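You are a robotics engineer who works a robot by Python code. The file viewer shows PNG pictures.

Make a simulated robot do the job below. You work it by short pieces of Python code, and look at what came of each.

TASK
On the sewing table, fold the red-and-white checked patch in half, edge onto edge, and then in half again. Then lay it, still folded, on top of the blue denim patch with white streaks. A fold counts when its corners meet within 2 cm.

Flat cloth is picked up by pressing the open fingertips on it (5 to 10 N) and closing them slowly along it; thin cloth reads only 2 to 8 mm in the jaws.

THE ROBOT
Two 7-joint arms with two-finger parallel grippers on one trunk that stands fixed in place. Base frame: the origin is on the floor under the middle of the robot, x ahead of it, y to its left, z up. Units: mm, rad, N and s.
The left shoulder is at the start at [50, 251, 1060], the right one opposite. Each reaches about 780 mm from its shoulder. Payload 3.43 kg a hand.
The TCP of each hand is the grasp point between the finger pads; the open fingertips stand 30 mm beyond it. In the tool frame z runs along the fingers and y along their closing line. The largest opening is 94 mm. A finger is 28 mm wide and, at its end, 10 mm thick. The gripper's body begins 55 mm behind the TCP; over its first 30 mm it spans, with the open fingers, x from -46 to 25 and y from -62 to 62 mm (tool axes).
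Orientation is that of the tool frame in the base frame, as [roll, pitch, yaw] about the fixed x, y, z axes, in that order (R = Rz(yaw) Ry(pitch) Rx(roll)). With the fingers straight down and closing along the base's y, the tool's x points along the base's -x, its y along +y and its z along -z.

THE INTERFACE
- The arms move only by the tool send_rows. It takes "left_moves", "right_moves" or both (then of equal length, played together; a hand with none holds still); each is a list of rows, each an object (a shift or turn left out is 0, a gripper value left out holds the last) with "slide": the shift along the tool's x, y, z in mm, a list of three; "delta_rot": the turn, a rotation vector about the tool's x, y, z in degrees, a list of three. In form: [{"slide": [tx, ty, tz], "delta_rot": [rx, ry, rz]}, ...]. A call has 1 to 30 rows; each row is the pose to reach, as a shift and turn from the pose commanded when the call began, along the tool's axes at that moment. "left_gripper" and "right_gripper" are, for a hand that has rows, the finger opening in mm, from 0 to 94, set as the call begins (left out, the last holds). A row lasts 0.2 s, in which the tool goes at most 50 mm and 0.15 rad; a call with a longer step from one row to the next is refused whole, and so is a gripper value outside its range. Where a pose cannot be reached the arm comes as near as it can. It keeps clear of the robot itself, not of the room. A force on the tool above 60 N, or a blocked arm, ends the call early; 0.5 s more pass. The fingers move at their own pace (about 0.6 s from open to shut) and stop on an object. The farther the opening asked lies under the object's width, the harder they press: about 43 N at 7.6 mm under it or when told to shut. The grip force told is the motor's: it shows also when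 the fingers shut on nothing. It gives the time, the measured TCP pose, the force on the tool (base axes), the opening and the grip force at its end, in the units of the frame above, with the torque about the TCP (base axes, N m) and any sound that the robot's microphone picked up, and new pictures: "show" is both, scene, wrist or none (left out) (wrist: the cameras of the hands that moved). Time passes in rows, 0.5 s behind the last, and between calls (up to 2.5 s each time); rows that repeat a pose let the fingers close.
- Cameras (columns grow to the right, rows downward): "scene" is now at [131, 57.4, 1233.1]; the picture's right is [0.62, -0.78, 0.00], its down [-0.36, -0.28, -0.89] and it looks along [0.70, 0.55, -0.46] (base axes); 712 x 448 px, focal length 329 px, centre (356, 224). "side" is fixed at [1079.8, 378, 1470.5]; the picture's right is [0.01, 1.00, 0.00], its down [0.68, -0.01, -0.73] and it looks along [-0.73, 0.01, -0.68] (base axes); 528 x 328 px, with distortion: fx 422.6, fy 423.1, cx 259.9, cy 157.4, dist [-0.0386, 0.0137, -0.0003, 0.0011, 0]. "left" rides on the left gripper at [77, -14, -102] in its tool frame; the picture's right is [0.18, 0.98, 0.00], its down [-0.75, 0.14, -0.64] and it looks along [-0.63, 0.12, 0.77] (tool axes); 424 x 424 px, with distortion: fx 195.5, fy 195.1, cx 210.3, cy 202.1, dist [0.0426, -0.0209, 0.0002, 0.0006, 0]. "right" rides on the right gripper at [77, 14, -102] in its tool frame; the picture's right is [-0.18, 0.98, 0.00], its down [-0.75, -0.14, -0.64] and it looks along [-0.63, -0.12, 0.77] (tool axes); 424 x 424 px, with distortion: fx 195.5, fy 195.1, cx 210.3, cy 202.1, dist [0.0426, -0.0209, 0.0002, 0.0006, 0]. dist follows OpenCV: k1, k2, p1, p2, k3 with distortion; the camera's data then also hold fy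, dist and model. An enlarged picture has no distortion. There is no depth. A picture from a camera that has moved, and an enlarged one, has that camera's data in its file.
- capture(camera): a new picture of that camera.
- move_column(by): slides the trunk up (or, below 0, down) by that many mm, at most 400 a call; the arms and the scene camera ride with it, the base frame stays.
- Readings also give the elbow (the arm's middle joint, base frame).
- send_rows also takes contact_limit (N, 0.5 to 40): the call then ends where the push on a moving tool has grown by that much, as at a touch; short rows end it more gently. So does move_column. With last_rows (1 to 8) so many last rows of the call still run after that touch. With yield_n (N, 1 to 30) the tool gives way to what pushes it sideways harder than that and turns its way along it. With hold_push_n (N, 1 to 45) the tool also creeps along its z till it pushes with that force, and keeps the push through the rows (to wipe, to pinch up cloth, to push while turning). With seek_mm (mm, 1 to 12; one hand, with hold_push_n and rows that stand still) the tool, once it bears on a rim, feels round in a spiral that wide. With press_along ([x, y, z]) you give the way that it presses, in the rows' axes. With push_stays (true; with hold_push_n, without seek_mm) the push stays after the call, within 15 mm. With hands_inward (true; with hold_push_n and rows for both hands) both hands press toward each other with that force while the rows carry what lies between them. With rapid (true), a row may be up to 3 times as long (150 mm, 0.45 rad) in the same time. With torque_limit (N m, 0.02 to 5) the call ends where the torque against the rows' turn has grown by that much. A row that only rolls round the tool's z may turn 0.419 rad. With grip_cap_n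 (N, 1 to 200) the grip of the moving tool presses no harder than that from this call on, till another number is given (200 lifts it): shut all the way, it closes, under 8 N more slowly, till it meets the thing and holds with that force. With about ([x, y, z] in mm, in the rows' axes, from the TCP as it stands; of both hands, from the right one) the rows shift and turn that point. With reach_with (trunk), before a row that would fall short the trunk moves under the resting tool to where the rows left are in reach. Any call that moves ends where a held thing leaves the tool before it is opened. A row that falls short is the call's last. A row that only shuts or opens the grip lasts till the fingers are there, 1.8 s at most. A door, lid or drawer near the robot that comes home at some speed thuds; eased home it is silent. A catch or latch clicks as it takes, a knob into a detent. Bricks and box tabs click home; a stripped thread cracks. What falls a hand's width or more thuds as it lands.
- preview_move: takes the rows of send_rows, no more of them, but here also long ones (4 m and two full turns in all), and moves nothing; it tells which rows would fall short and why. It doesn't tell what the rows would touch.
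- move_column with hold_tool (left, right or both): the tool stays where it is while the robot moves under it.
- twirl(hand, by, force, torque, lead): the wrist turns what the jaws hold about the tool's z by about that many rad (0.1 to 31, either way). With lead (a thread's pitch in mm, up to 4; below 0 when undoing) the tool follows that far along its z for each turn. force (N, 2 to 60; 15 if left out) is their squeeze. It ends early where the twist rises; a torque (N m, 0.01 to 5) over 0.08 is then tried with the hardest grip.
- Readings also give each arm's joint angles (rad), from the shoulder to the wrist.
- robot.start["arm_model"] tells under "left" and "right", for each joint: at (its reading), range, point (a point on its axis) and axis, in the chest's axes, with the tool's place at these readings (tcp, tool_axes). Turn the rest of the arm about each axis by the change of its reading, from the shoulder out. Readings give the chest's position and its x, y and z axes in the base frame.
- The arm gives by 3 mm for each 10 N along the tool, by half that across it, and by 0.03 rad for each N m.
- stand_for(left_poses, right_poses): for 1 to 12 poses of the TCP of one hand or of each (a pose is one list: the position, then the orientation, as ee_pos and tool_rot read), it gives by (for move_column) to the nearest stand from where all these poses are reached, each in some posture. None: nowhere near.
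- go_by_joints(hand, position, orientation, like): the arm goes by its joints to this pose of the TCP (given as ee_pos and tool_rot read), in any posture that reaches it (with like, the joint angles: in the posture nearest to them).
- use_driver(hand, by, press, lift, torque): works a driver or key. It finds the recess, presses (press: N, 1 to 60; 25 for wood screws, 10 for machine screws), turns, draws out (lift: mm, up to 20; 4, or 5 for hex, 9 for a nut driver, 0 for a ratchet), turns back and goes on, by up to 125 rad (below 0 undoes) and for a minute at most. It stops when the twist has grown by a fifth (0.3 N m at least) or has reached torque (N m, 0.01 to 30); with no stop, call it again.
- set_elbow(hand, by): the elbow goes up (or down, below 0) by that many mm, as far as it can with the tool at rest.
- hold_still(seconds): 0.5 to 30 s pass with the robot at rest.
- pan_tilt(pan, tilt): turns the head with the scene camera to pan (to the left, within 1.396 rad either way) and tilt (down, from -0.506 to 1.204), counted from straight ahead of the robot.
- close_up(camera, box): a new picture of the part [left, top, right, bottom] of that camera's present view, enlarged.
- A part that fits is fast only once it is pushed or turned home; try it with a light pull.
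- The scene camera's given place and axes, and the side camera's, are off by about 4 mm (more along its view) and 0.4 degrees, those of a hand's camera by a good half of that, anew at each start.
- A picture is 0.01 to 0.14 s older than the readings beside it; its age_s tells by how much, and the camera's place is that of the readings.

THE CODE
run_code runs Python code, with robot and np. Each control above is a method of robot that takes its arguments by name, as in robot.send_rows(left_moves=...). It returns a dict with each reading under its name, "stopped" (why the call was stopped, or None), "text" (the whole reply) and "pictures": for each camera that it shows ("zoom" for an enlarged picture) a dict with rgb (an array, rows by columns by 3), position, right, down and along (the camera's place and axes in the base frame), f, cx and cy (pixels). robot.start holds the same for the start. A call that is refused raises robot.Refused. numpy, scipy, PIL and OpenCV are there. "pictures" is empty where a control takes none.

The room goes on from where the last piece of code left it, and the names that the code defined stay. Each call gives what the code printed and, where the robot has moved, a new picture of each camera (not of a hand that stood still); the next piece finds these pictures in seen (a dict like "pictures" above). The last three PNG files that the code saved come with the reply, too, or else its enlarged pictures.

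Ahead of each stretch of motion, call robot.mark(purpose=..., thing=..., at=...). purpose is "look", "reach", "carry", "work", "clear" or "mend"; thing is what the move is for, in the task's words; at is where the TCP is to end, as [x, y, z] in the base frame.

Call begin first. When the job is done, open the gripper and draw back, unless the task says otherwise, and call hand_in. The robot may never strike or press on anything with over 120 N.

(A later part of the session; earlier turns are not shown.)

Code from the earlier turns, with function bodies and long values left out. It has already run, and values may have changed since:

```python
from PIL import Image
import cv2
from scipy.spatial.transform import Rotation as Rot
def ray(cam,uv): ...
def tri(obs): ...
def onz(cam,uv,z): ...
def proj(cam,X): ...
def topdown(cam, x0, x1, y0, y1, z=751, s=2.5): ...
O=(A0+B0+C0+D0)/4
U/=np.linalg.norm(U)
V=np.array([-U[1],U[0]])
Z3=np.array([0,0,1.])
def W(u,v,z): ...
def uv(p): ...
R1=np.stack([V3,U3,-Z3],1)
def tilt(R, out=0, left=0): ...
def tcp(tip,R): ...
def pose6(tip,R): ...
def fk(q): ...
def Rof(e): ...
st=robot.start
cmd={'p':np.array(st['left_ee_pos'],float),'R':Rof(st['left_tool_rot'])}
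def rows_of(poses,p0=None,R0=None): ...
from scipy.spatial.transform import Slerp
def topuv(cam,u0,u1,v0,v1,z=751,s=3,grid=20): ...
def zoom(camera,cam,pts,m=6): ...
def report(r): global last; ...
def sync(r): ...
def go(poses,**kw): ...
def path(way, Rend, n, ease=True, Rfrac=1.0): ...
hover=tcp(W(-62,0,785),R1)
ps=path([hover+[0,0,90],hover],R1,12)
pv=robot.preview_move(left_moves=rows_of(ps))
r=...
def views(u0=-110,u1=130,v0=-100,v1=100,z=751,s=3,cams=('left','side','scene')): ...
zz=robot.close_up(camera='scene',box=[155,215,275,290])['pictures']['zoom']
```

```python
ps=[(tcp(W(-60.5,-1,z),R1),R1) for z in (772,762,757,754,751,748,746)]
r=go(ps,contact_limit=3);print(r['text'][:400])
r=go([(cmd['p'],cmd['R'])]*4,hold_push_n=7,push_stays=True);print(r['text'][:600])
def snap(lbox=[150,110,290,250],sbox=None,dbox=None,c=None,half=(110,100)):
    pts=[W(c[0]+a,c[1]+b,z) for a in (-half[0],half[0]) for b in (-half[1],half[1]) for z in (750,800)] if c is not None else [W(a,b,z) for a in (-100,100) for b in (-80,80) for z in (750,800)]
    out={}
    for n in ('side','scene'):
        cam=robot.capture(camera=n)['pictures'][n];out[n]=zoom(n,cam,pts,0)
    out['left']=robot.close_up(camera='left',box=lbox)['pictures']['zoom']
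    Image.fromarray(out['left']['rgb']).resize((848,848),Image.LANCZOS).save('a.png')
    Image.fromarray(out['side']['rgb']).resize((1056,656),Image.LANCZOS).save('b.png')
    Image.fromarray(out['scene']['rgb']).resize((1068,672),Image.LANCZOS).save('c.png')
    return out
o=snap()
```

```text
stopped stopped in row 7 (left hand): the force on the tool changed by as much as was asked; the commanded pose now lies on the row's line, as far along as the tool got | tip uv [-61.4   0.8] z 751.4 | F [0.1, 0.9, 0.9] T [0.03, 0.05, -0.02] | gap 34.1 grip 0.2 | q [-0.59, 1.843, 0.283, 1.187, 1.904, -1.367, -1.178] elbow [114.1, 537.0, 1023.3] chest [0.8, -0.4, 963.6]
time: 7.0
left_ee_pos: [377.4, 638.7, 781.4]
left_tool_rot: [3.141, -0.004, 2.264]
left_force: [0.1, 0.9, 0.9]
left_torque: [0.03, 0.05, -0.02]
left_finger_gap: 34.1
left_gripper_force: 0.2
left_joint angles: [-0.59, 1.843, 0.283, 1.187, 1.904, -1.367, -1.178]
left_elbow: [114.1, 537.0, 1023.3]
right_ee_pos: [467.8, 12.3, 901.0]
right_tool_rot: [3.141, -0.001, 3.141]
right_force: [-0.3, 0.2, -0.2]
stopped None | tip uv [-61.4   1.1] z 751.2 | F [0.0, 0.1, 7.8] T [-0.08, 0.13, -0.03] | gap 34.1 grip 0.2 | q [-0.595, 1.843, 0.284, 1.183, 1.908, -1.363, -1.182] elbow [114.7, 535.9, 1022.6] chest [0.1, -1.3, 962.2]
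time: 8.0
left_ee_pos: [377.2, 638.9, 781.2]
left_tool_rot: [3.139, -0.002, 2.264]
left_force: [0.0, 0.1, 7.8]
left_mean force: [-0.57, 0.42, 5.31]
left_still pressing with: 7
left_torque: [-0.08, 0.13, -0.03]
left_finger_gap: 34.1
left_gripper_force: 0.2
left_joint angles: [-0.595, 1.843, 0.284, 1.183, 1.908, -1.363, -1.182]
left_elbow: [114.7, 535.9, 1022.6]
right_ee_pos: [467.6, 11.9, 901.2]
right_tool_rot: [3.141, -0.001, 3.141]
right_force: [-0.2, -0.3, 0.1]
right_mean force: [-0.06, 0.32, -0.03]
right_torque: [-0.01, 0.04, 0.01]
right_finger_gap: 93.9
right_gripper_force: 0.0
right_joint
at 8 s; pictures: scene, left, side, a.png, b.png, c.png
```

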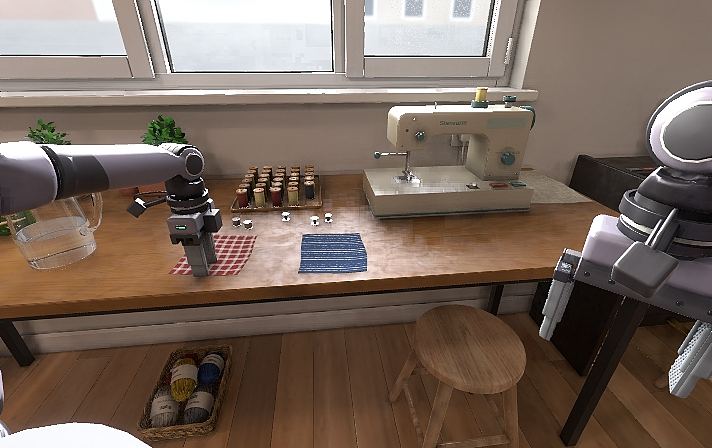

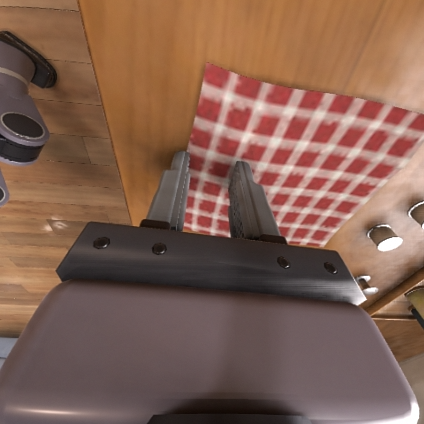

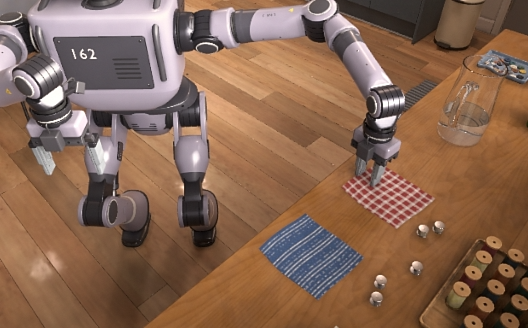

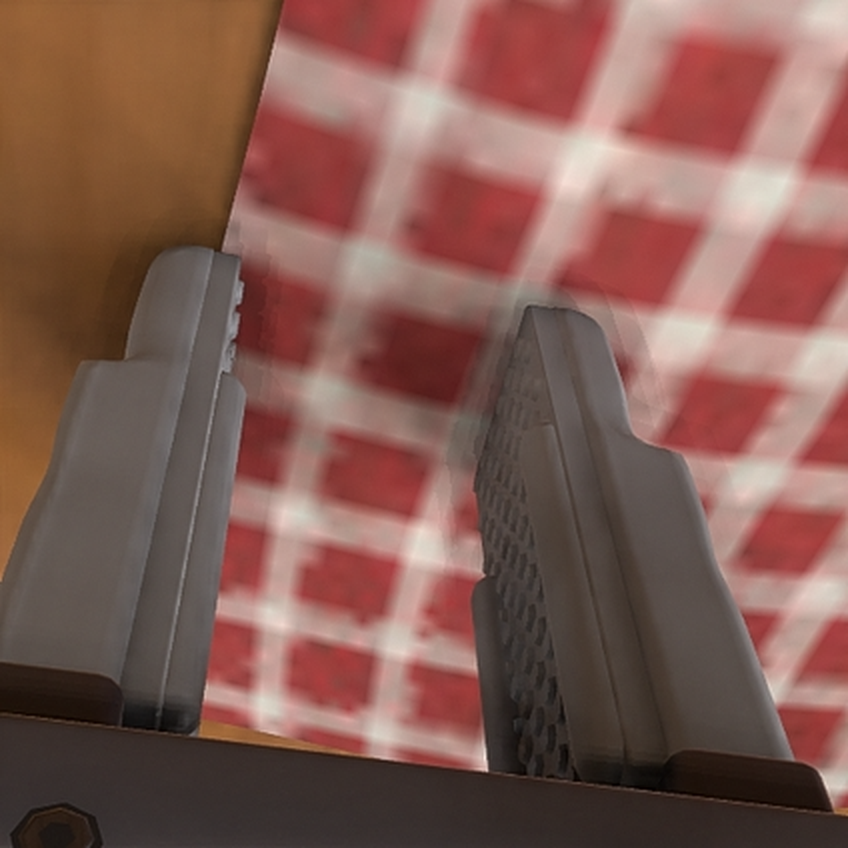

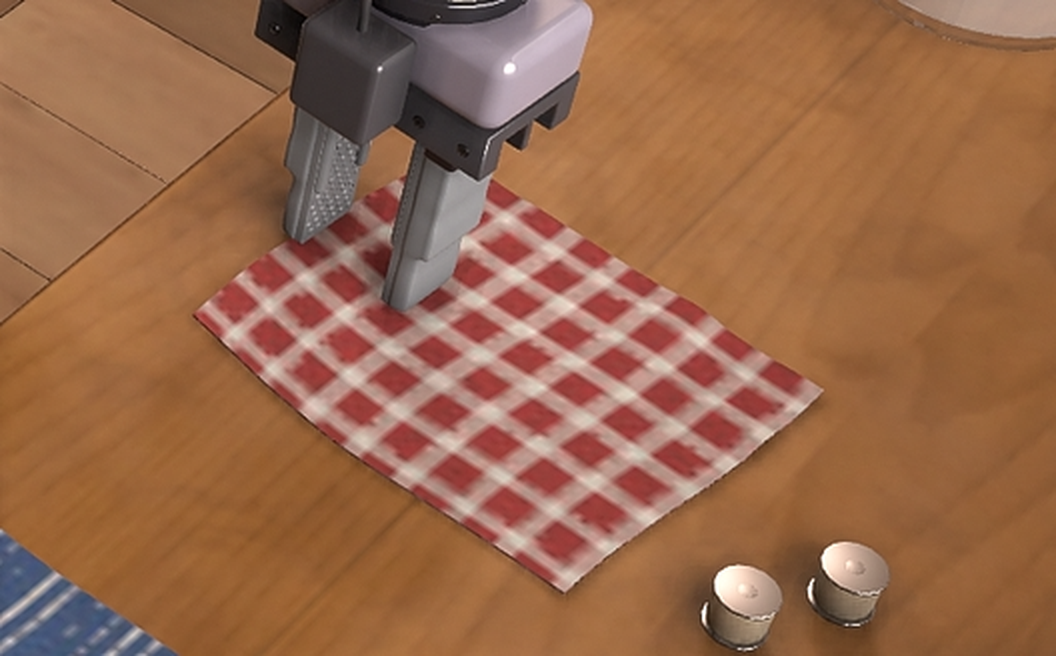

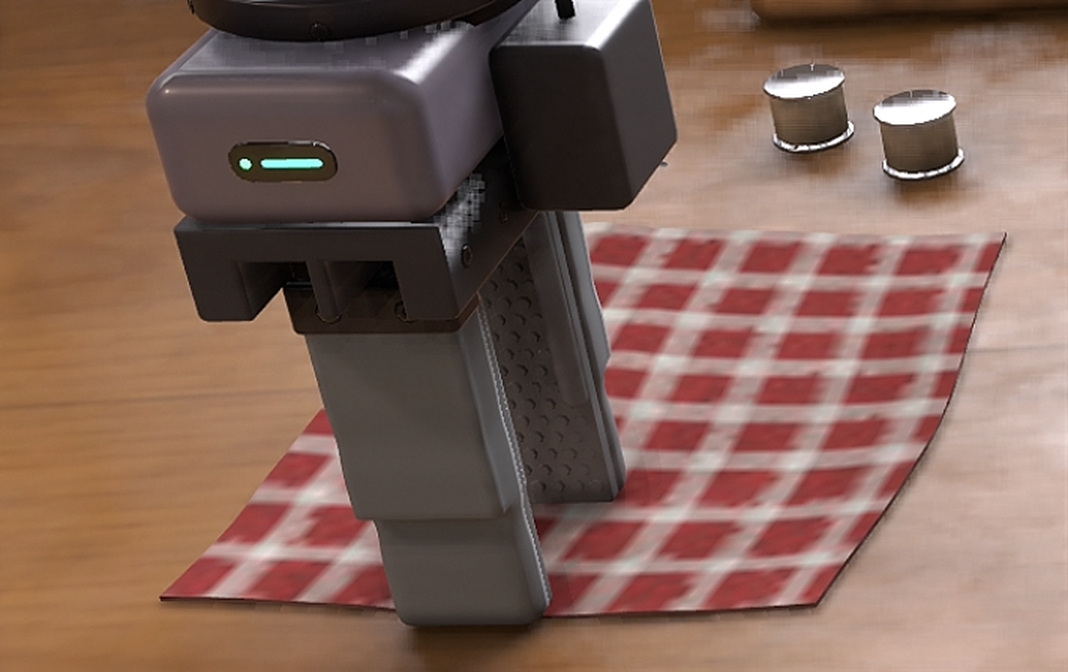

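```python
r=go([(cmd['p'],cmd['R'])]*8,hold_push_n=7,left_gripper=0,grip_cap_n=25);print(r['text'][:500])
o=snap()
```

```text
stopped None | tip uv [-61.4   1. ] z 751.2 | F [0.8, -0.6, 6.4] T [0.0, 0.03, -0.02] | gap 2.3 grip 25.3 | q [-0.586, 1.836, 0.284, 1.187, 1.902, -1.363, -1.182] elbow [113.9, 537.0, 1024.3] chest [0.1, -1.2, 962.2]
time: 11.0
left_ee_pos: [377.1, 638.9, 781.2]
left_tool_rot: [3.138, 0.003, 2.263]
left_force: [0.8, -0.6, 6.4]
left_mean force: [0.01, -0.79, 6.94]
left_torque: [0.0, 0.03, -0.02]
left_finger_gap: 2.3
left_gripper_force: 25.3
left_joint angles: [-0.586, 1.836, 0.284, 1.187, 1.902, -1.363, -1.182]
left_elbow: [113.9, 537.0, 1024.3]
right_ee_pos: [467.6, 12.0, 901.2]
right_tool_rot: [3.141, -0.001, 3.141]
right_force: [0.3, -0.1, 0.3]
right_mean force: [0.04, 0.17, 0.05]
right_torque: [0.01, -0.0
at 11 s; pictures: scene, left, side, a.png, b.png, c.png
```

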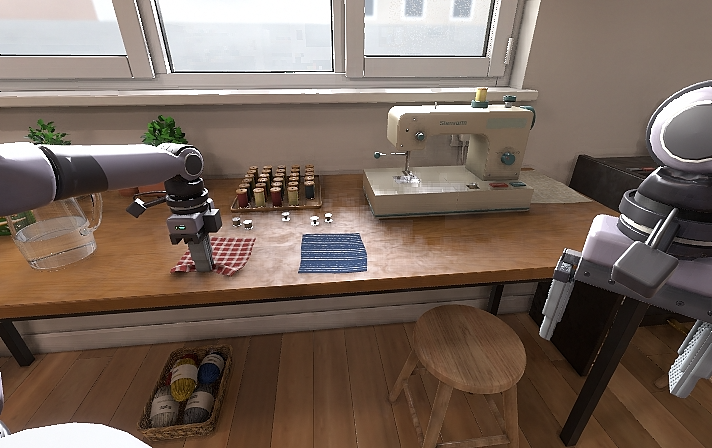

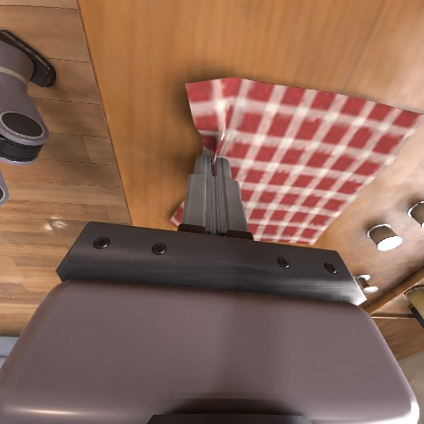

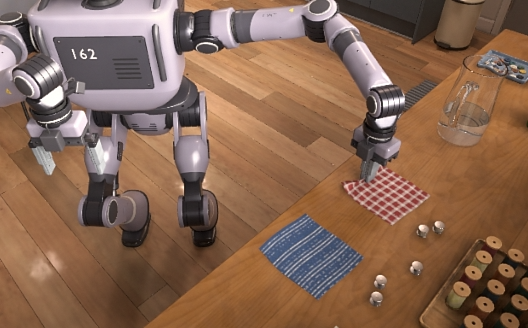

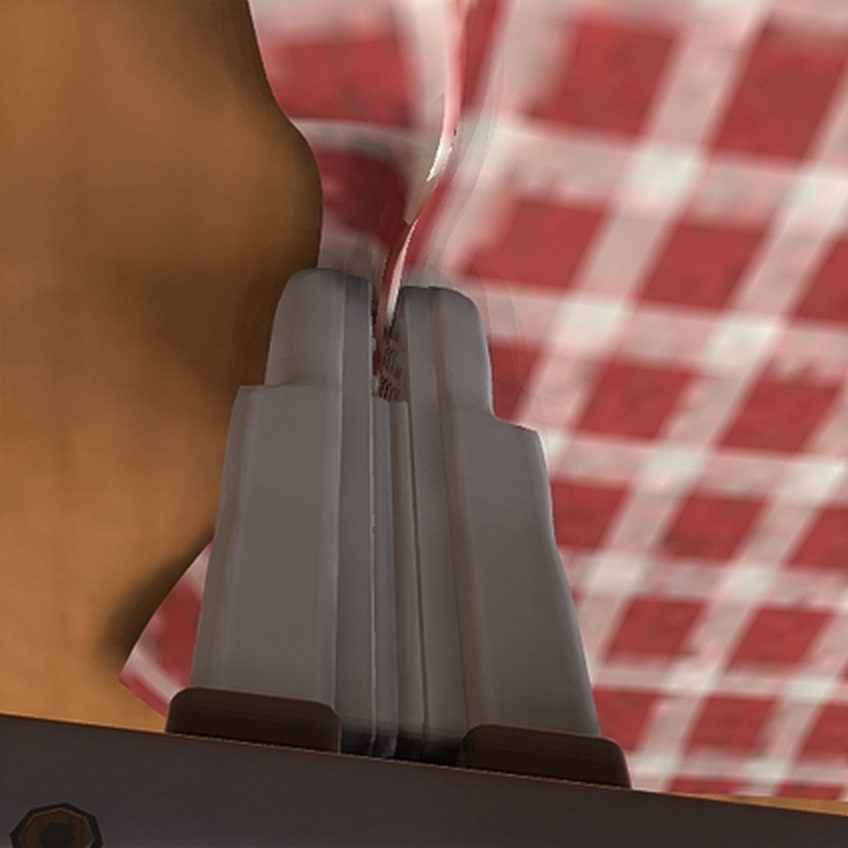

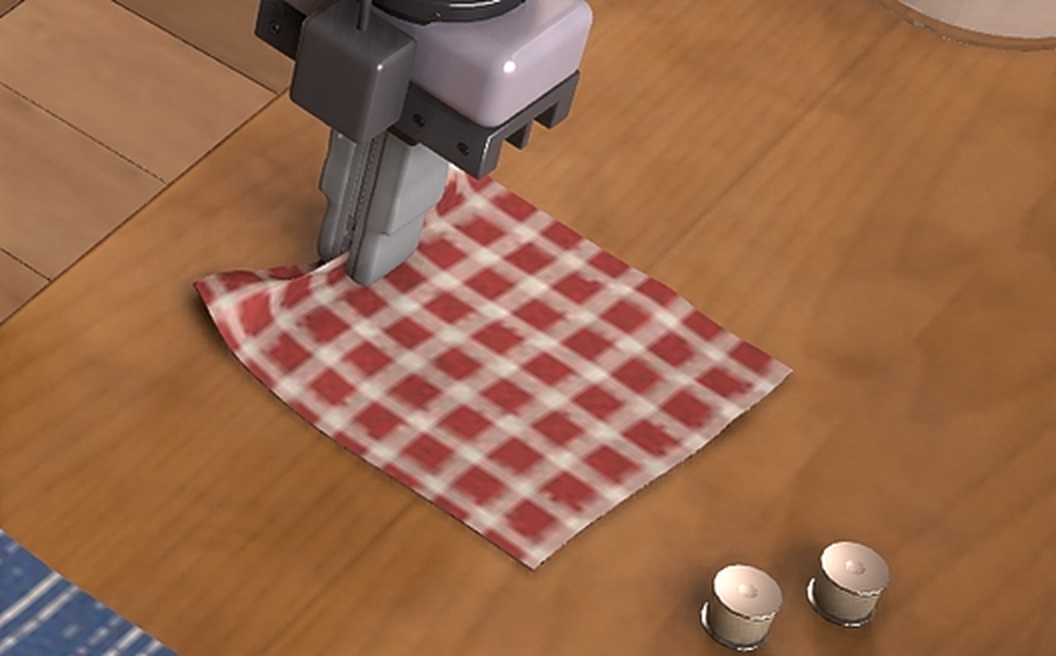

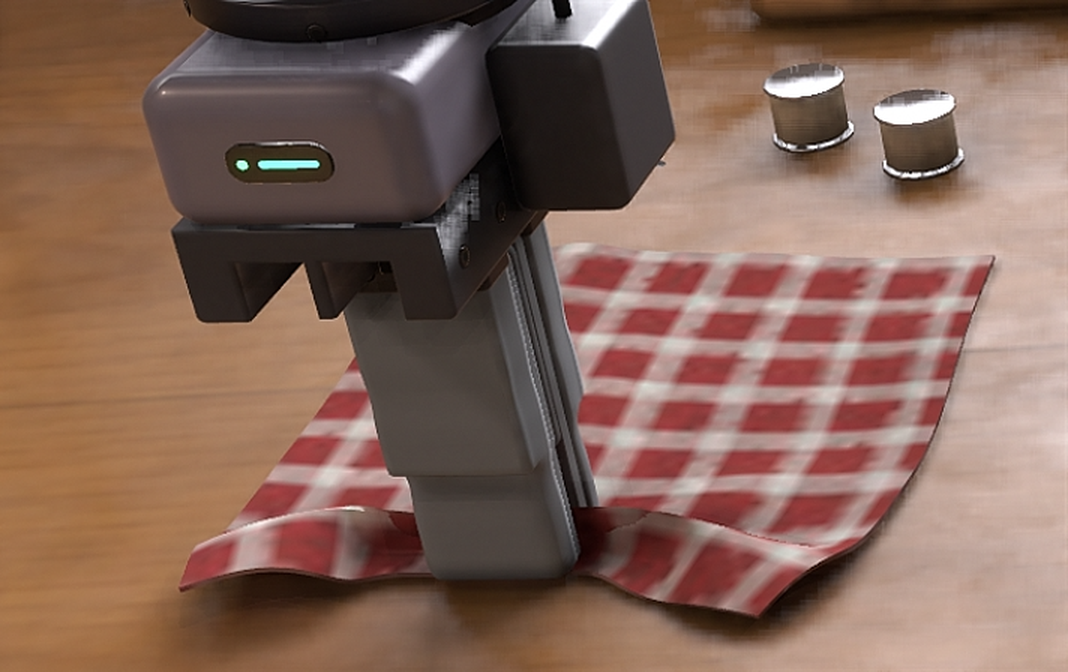

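```python
from scipy.interpolate import CubicSpline
def tippath(keys,n,Rbase):
    # keys: (u,v,z,out,left); smooth spline through them, first key = present
    k=np.array(keys,float);d=np.r_[0,np.cumsum(np.linalg.norm(np.diff(k[:,:3],axis=0),axis=1)+0.3*np.linalg.norm(np.diff(k[:,3:],axis=0),axis=1))]
    cs=CubicSpline(d,k,bc_type='natural');out=[]
    for i in range(1,n+1):
        u,v,z,o_,l_=cs(d[-1]*i/n);R=tilt(Rbase,o_,l_);out.append((tcp(W(u,v,z),R),R))
    return out
robot.mark(purpose='work',thing='red-and-white checked patch, first fold',at=[float(x) for x in tcp(W(30,0,762),tilt(R1,9))])
ps=tippath([(-61.4,1,751,0,0),(-54,1,770,0,0),(-38,1,792,1,0),(-16,1,805,3,0),(6,1,801,5,0)],12,R1)
print(robot.preview_move(left_moves=rows_of(ps))['text'])
r=go(ps)
o=snap(lbox=[100,40,380,320])
```

```text
every row is in reach
stopped None | tip uv [ 6.9 -0.3] z 796.8 | F [0.6, -0.1, -0.6] T [-0.01, -0.01, 0.03] | gap 2.3 grip 25.2 | q [-0.892, 2.053, 0.443, 0.778, 2.115, -1.367, -1.391] elbow [174.0, 511.5, 1039.7] chest [0.6, -0.3, 963.4]
at 14 s; pictures: scene, left, side, a.png, b.png, c.png
```

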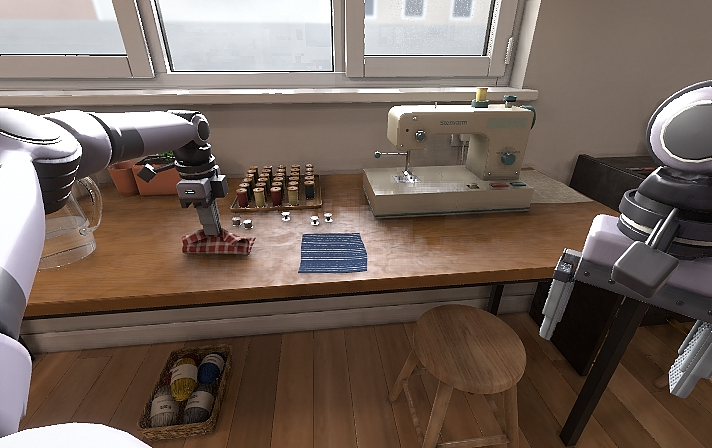

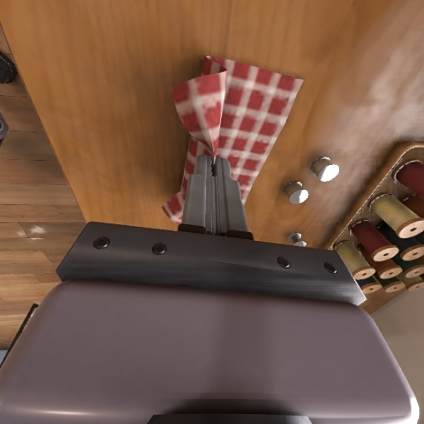

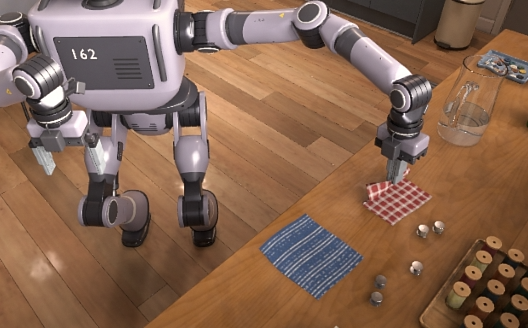

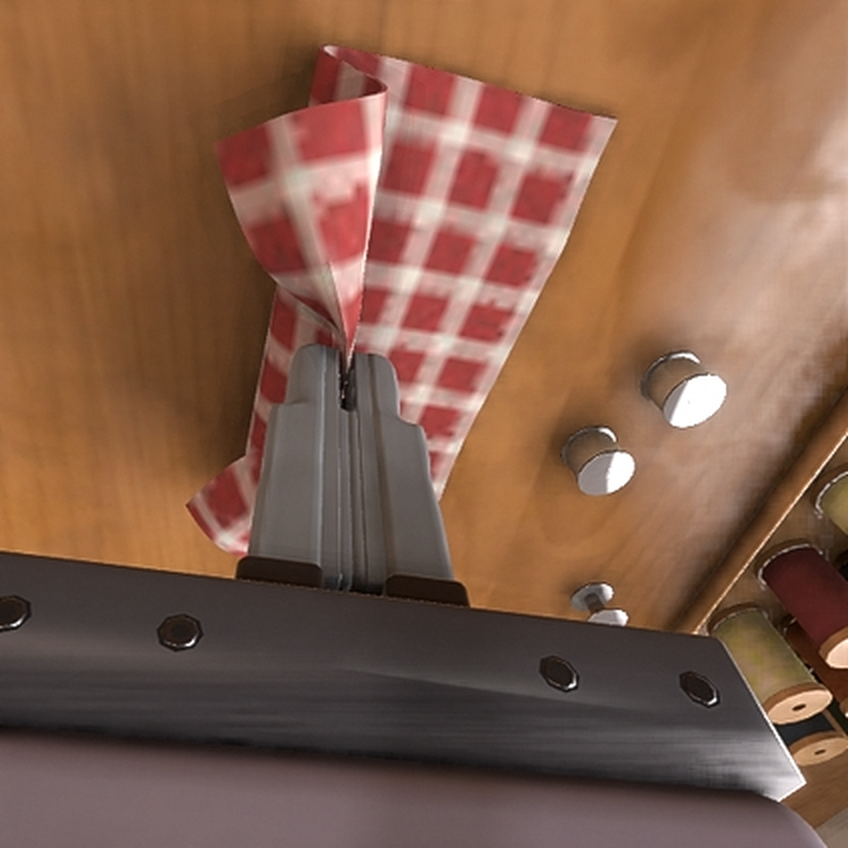

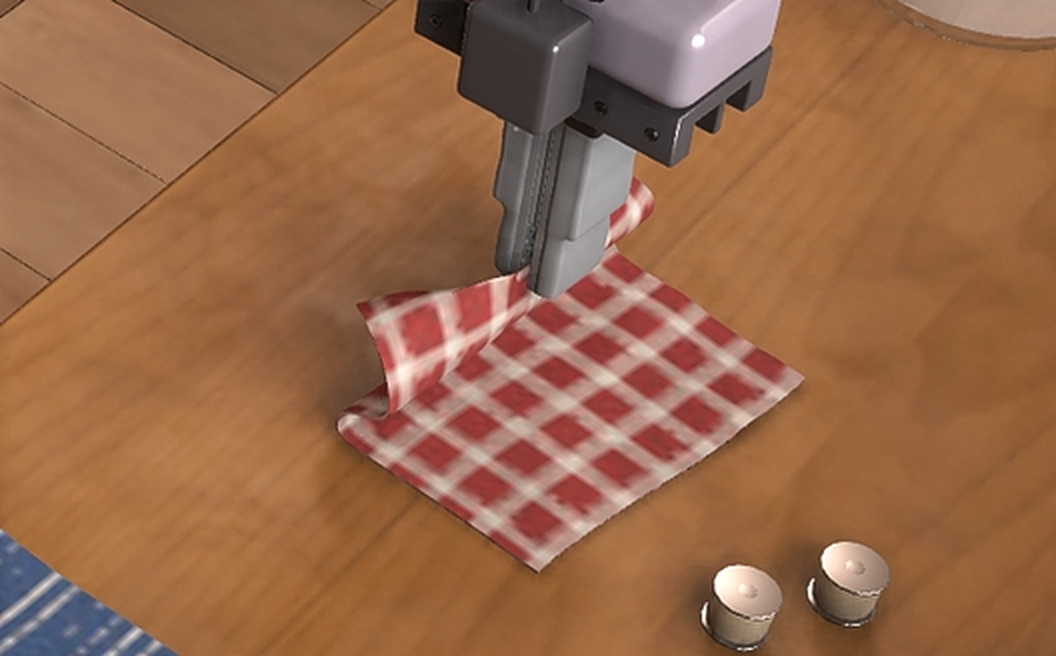

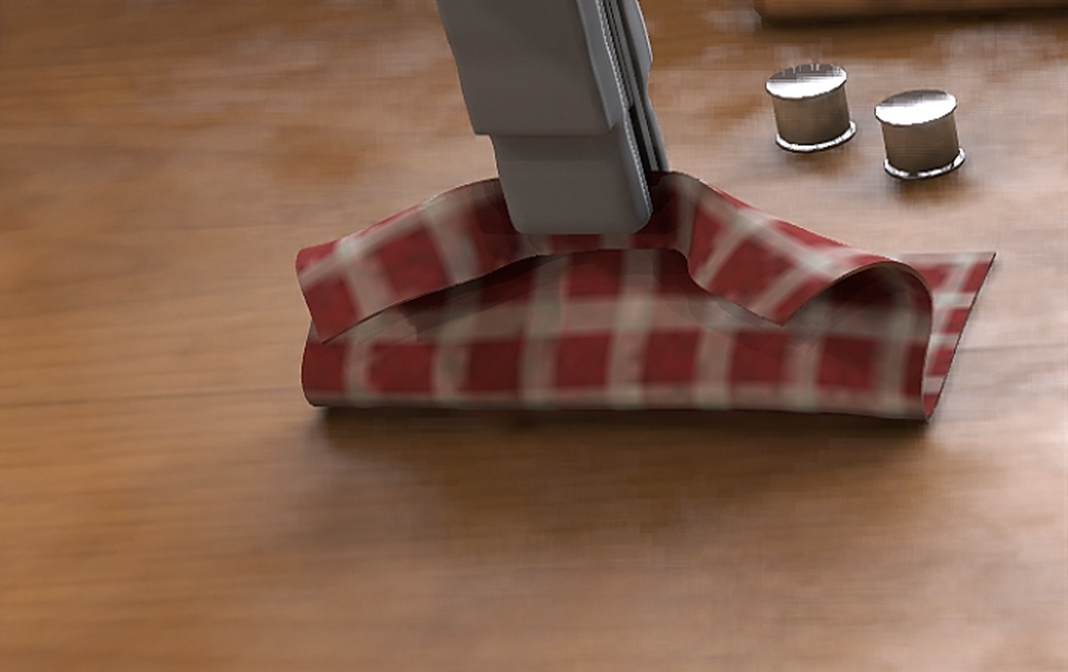

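```python
zs=views(u0=-60,u1=120)
cl,cs_,cc_=o['left'],o['side'],o['scene']
def L(p):return (cl,(p[0]/2,p[1]/2))
def S(p):return (cs_,(p[0]/2,p[1]/2))
def Cn(p):return (cc_,(p[0]/1.5,p[1]/1.5))
for n,ob in {'A':[L((217,143)),Cn((322,343))],'B':[L((187,505)),S((357,303)),Cn((783,323))],'C':[S((539,573)),Cn((996,252))],'D':[L((617,119)),S((804,378))]}.items():
    X,e=tri(ob);print(n,uv(X),X[2].round(1),e)
```

```text
A [-28.2  50.1] 783.9 [3.5, 3.5]
B [-29.6 -50.6] 787.7 [1.5, 0.8, 1.8]
C [ 66.5 -67.4] 750.1 [0.3, 0.3]
D [74.6 65. ] 754.5 [1.0, 1.0]
at 15 s; pictures: a.png
```

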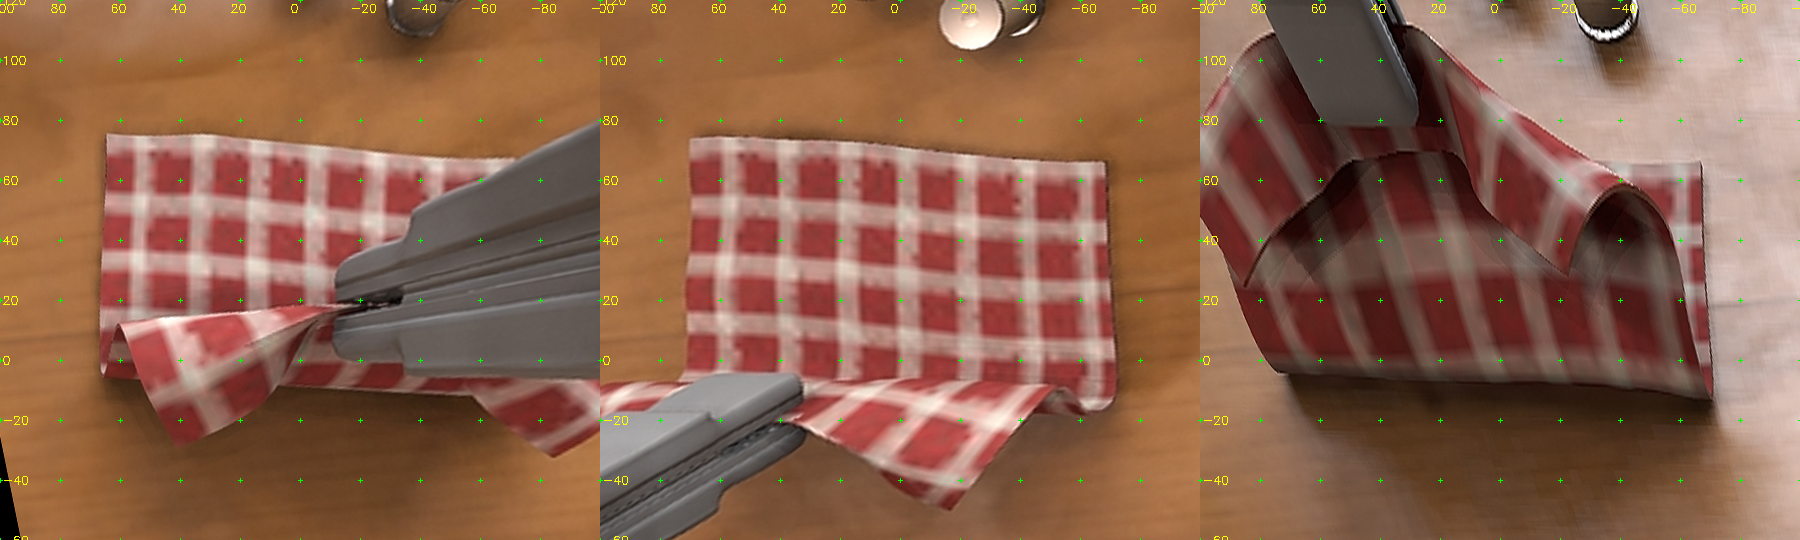

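```python
sync(last)
def yawed(R,deg): return Rot.from_rotvec(Z3*np.radians(deg)).as_matrix()@R
def tippath(keys,n,Rbase):
    # keys: (u,v,z,out,left,yaw)
    k=np.array(keys,float);d=np.r_[0,np.cumsum(np.linalg.norm(np.diff(k[:,:3],axis=0),axis=1)+0.3*np.linalg.norm(np.diff(k[:,3:],axis=0),axis=1))]
    cs=CubicSpline(d,k,bc_type='natural');out=[]
    for i in range(1,n+1):
        u,v,z,o_,l_,y_=cs(d[-1]*i/n);R=yawed(tilt(Rbase,o_,l_),y_);out.append((tcp(W(u,v,z),R),R))
    return out
ps=tippath([(7,0,797,5,0,0),(24,0.5,783,8,0,-2),(35,0.5,763,10,0,-3)],7,R1)
pv=robot.preview_move(left_moves=rows_of(ps))['text'];print(pv)
if 'every row' in pv: r=go(ps)
o=snap(lbox=[100,40,380,320])
```

```text
every row is in reach
stopped None | tip uv [36.3  3.9] z 763.5 | F [0.3, 0.8, -0.1] T [-0.01, 0.02, 0.01] | gap 2.3 grip 25.5 | q [-1.072, 2.061, 0.515, 0.682, 2.183, -1.216, -1.499] elbow [191.2, 507.2, 1020.9] chest [0.7, -0.3, 963.4]
at 17 s; pictures: scene, left, side, a.png, b.png, c.png
```

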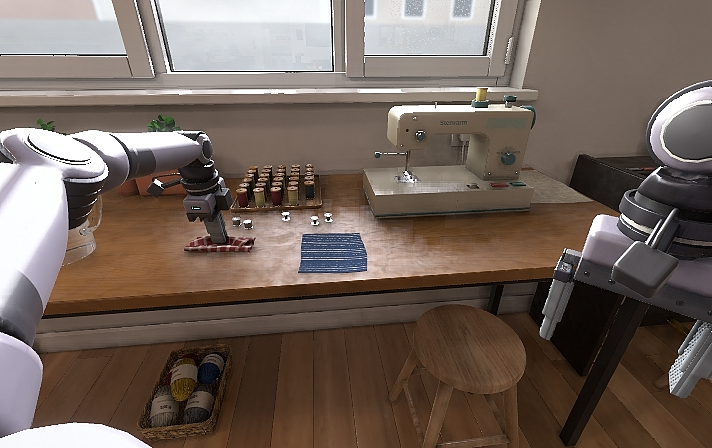

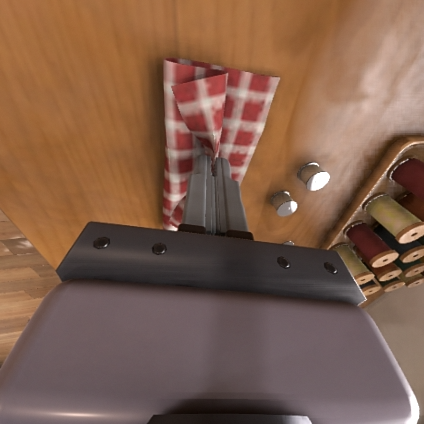

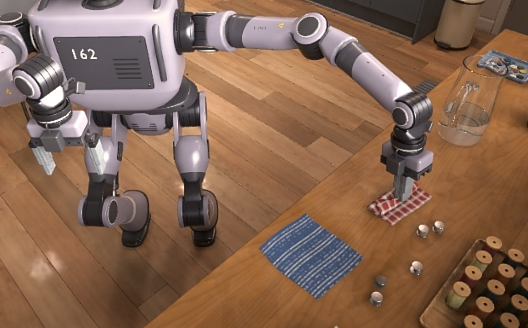

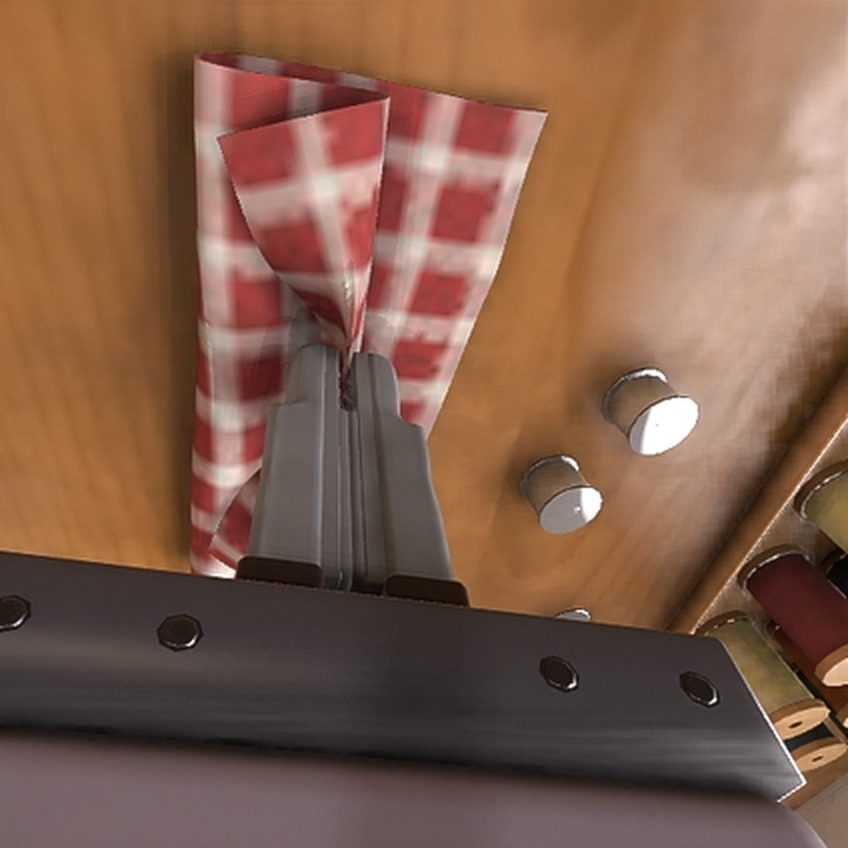

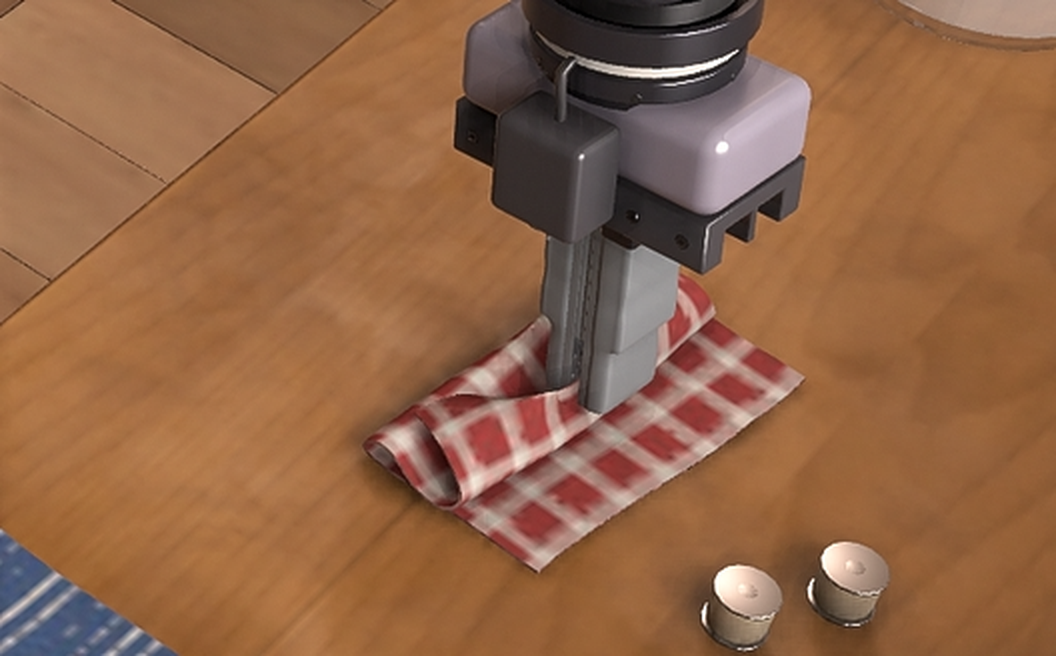

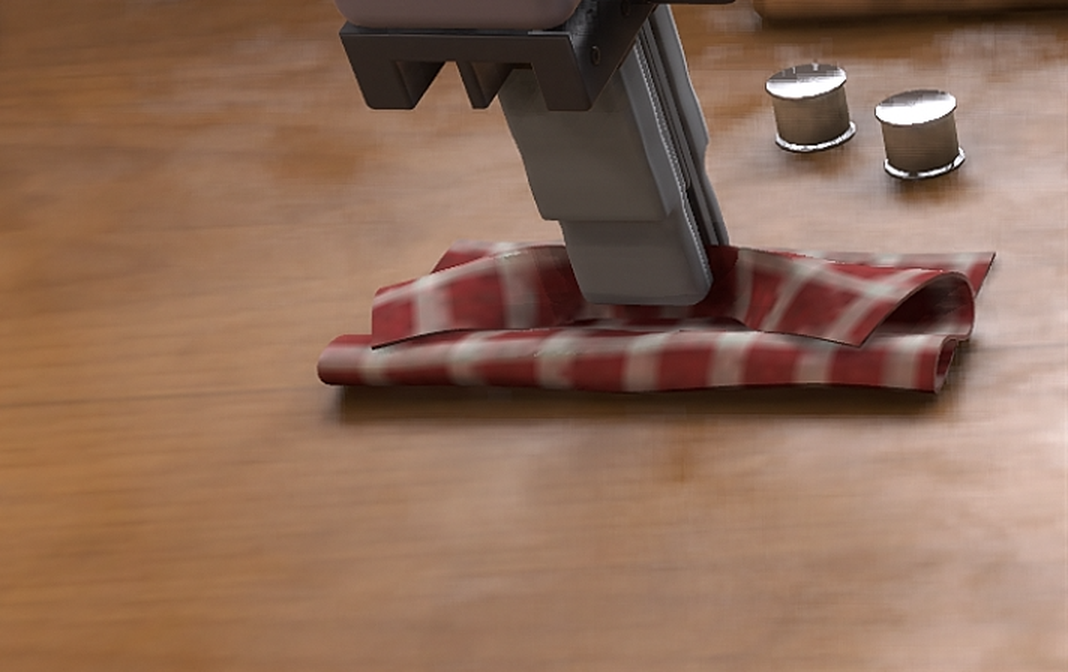

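```python
zs=views(u0=-50,u1=100,z=758,s=3)
cl,cs_,cc_=o['left'],o['side'],o['scene']
for n,ob in {'A':[L((218,137)),Cn((372,348))],'B':[S((409,410)),Cn((864,346))],'creaseR':[S((363,444)),Cn((940,362))],'creaseL':[L((196,56)),Cn((319,368))],'hemR':[S((455,505)),Cn((973,315))]}.items():
    X,e=tri(ob);print(n,uv(X),X[2].round(1),e)
print(last['left_tool_rot'],Rot.from_matrix(cmd['R']).as_euler('xyz').round(3).tolist(), last['left_ee_pos'],cmd['p'])
zz=robot.close_up(camera='side',box=[360,175,435,230])['pictures']['zoom']
Image.fromarray(zz['rgb']).resize((1056,656),Image.LANCZOS).save('b.png')
```

```text
A [ 3.3 56.9] 763.8 [3.5, 3.5]
B [  0.9 -54.4] 762.2 [0.2, 0.2]
creaseR [ -1.4 -73.1] 758.2 [1.4, 1.4]
creaseL [-0.4 68.3] 760.4 [3.5, 3.5]
hemR [ 32.7 -69.2] 752.4 [1.1, 1.1]
[2.964, 0.0, 2.216] [2.967, 0.0, 2.211] [446.3, 700.4, 793.0] [447.6 697.  792.5]
at 17 s; pictures: a.png, b.png
```

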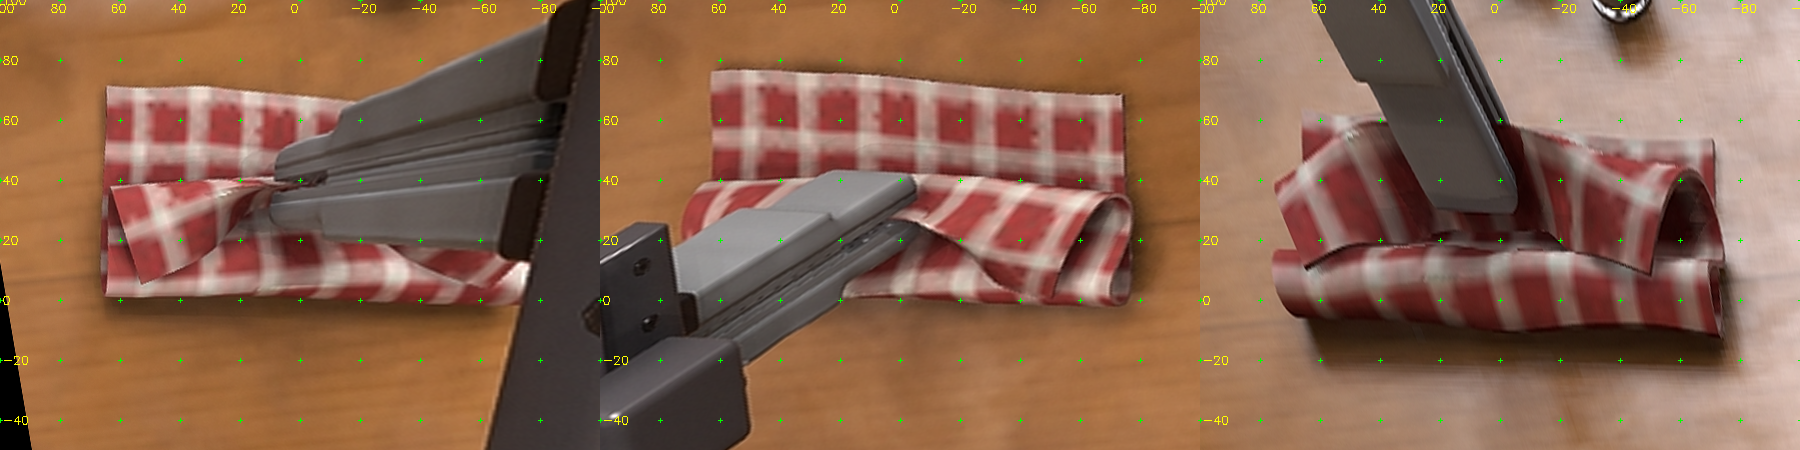

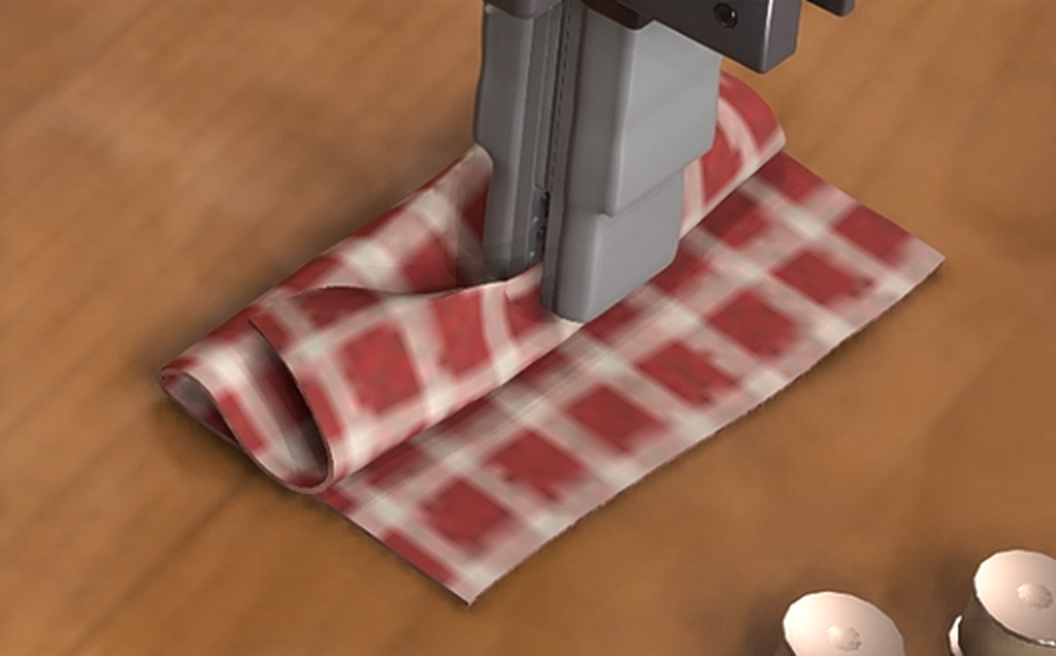

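```python
# tracking offset: measured minus commanded
ps=tippath([(35,0.5,763,10,0,-3),(29.5,-0.5,759.5,10,0,-3)],2,R1)
r=go(ps)
ps=tippath([(29.5,-0.5,759.5,10,0,-3),(42,-1,761.5,13,0,-3)],3,R1)
pv=robot.preview_move(left_moves=rows_of(ps))['text'];print(pv)
if 'every row' in pv: r=go(ps,left_gripper=26)
o=snap(lbox=[100,40,380,320],c=(30,0),half=(60,80))
```

```text
stopped None | tip uv [30.1  0.5] z 760.4 | F [-1.2, 0.2, 0.9] T [-0.05, 0.02, -0.01] | gap 2.3 grip 25.0 | q [-1.028, 2.039, 0.494, 0.75, 2.149, -1.199, -1.464] elbow [180.9, 512.1, 1022.2] chest [0.5, -0.4, 963.4]
every row is in reach
stopped None | tip uv [42.   0.1] z 762.7 | F [-0.6, -0.3, -0.7] T [-0.01, 0.0, 0.02] | gap 26.2 grip 0.1 | q [-1.059, 2.049, 0.515, 0.712, 2.164, -1.162, -1.487] elbow [185.0, 510.3, 1021.3] chest [0.6, -0.3, 963.4]
at 19 s; pictures: scene, left, side, a.png, b.png, c.png
```

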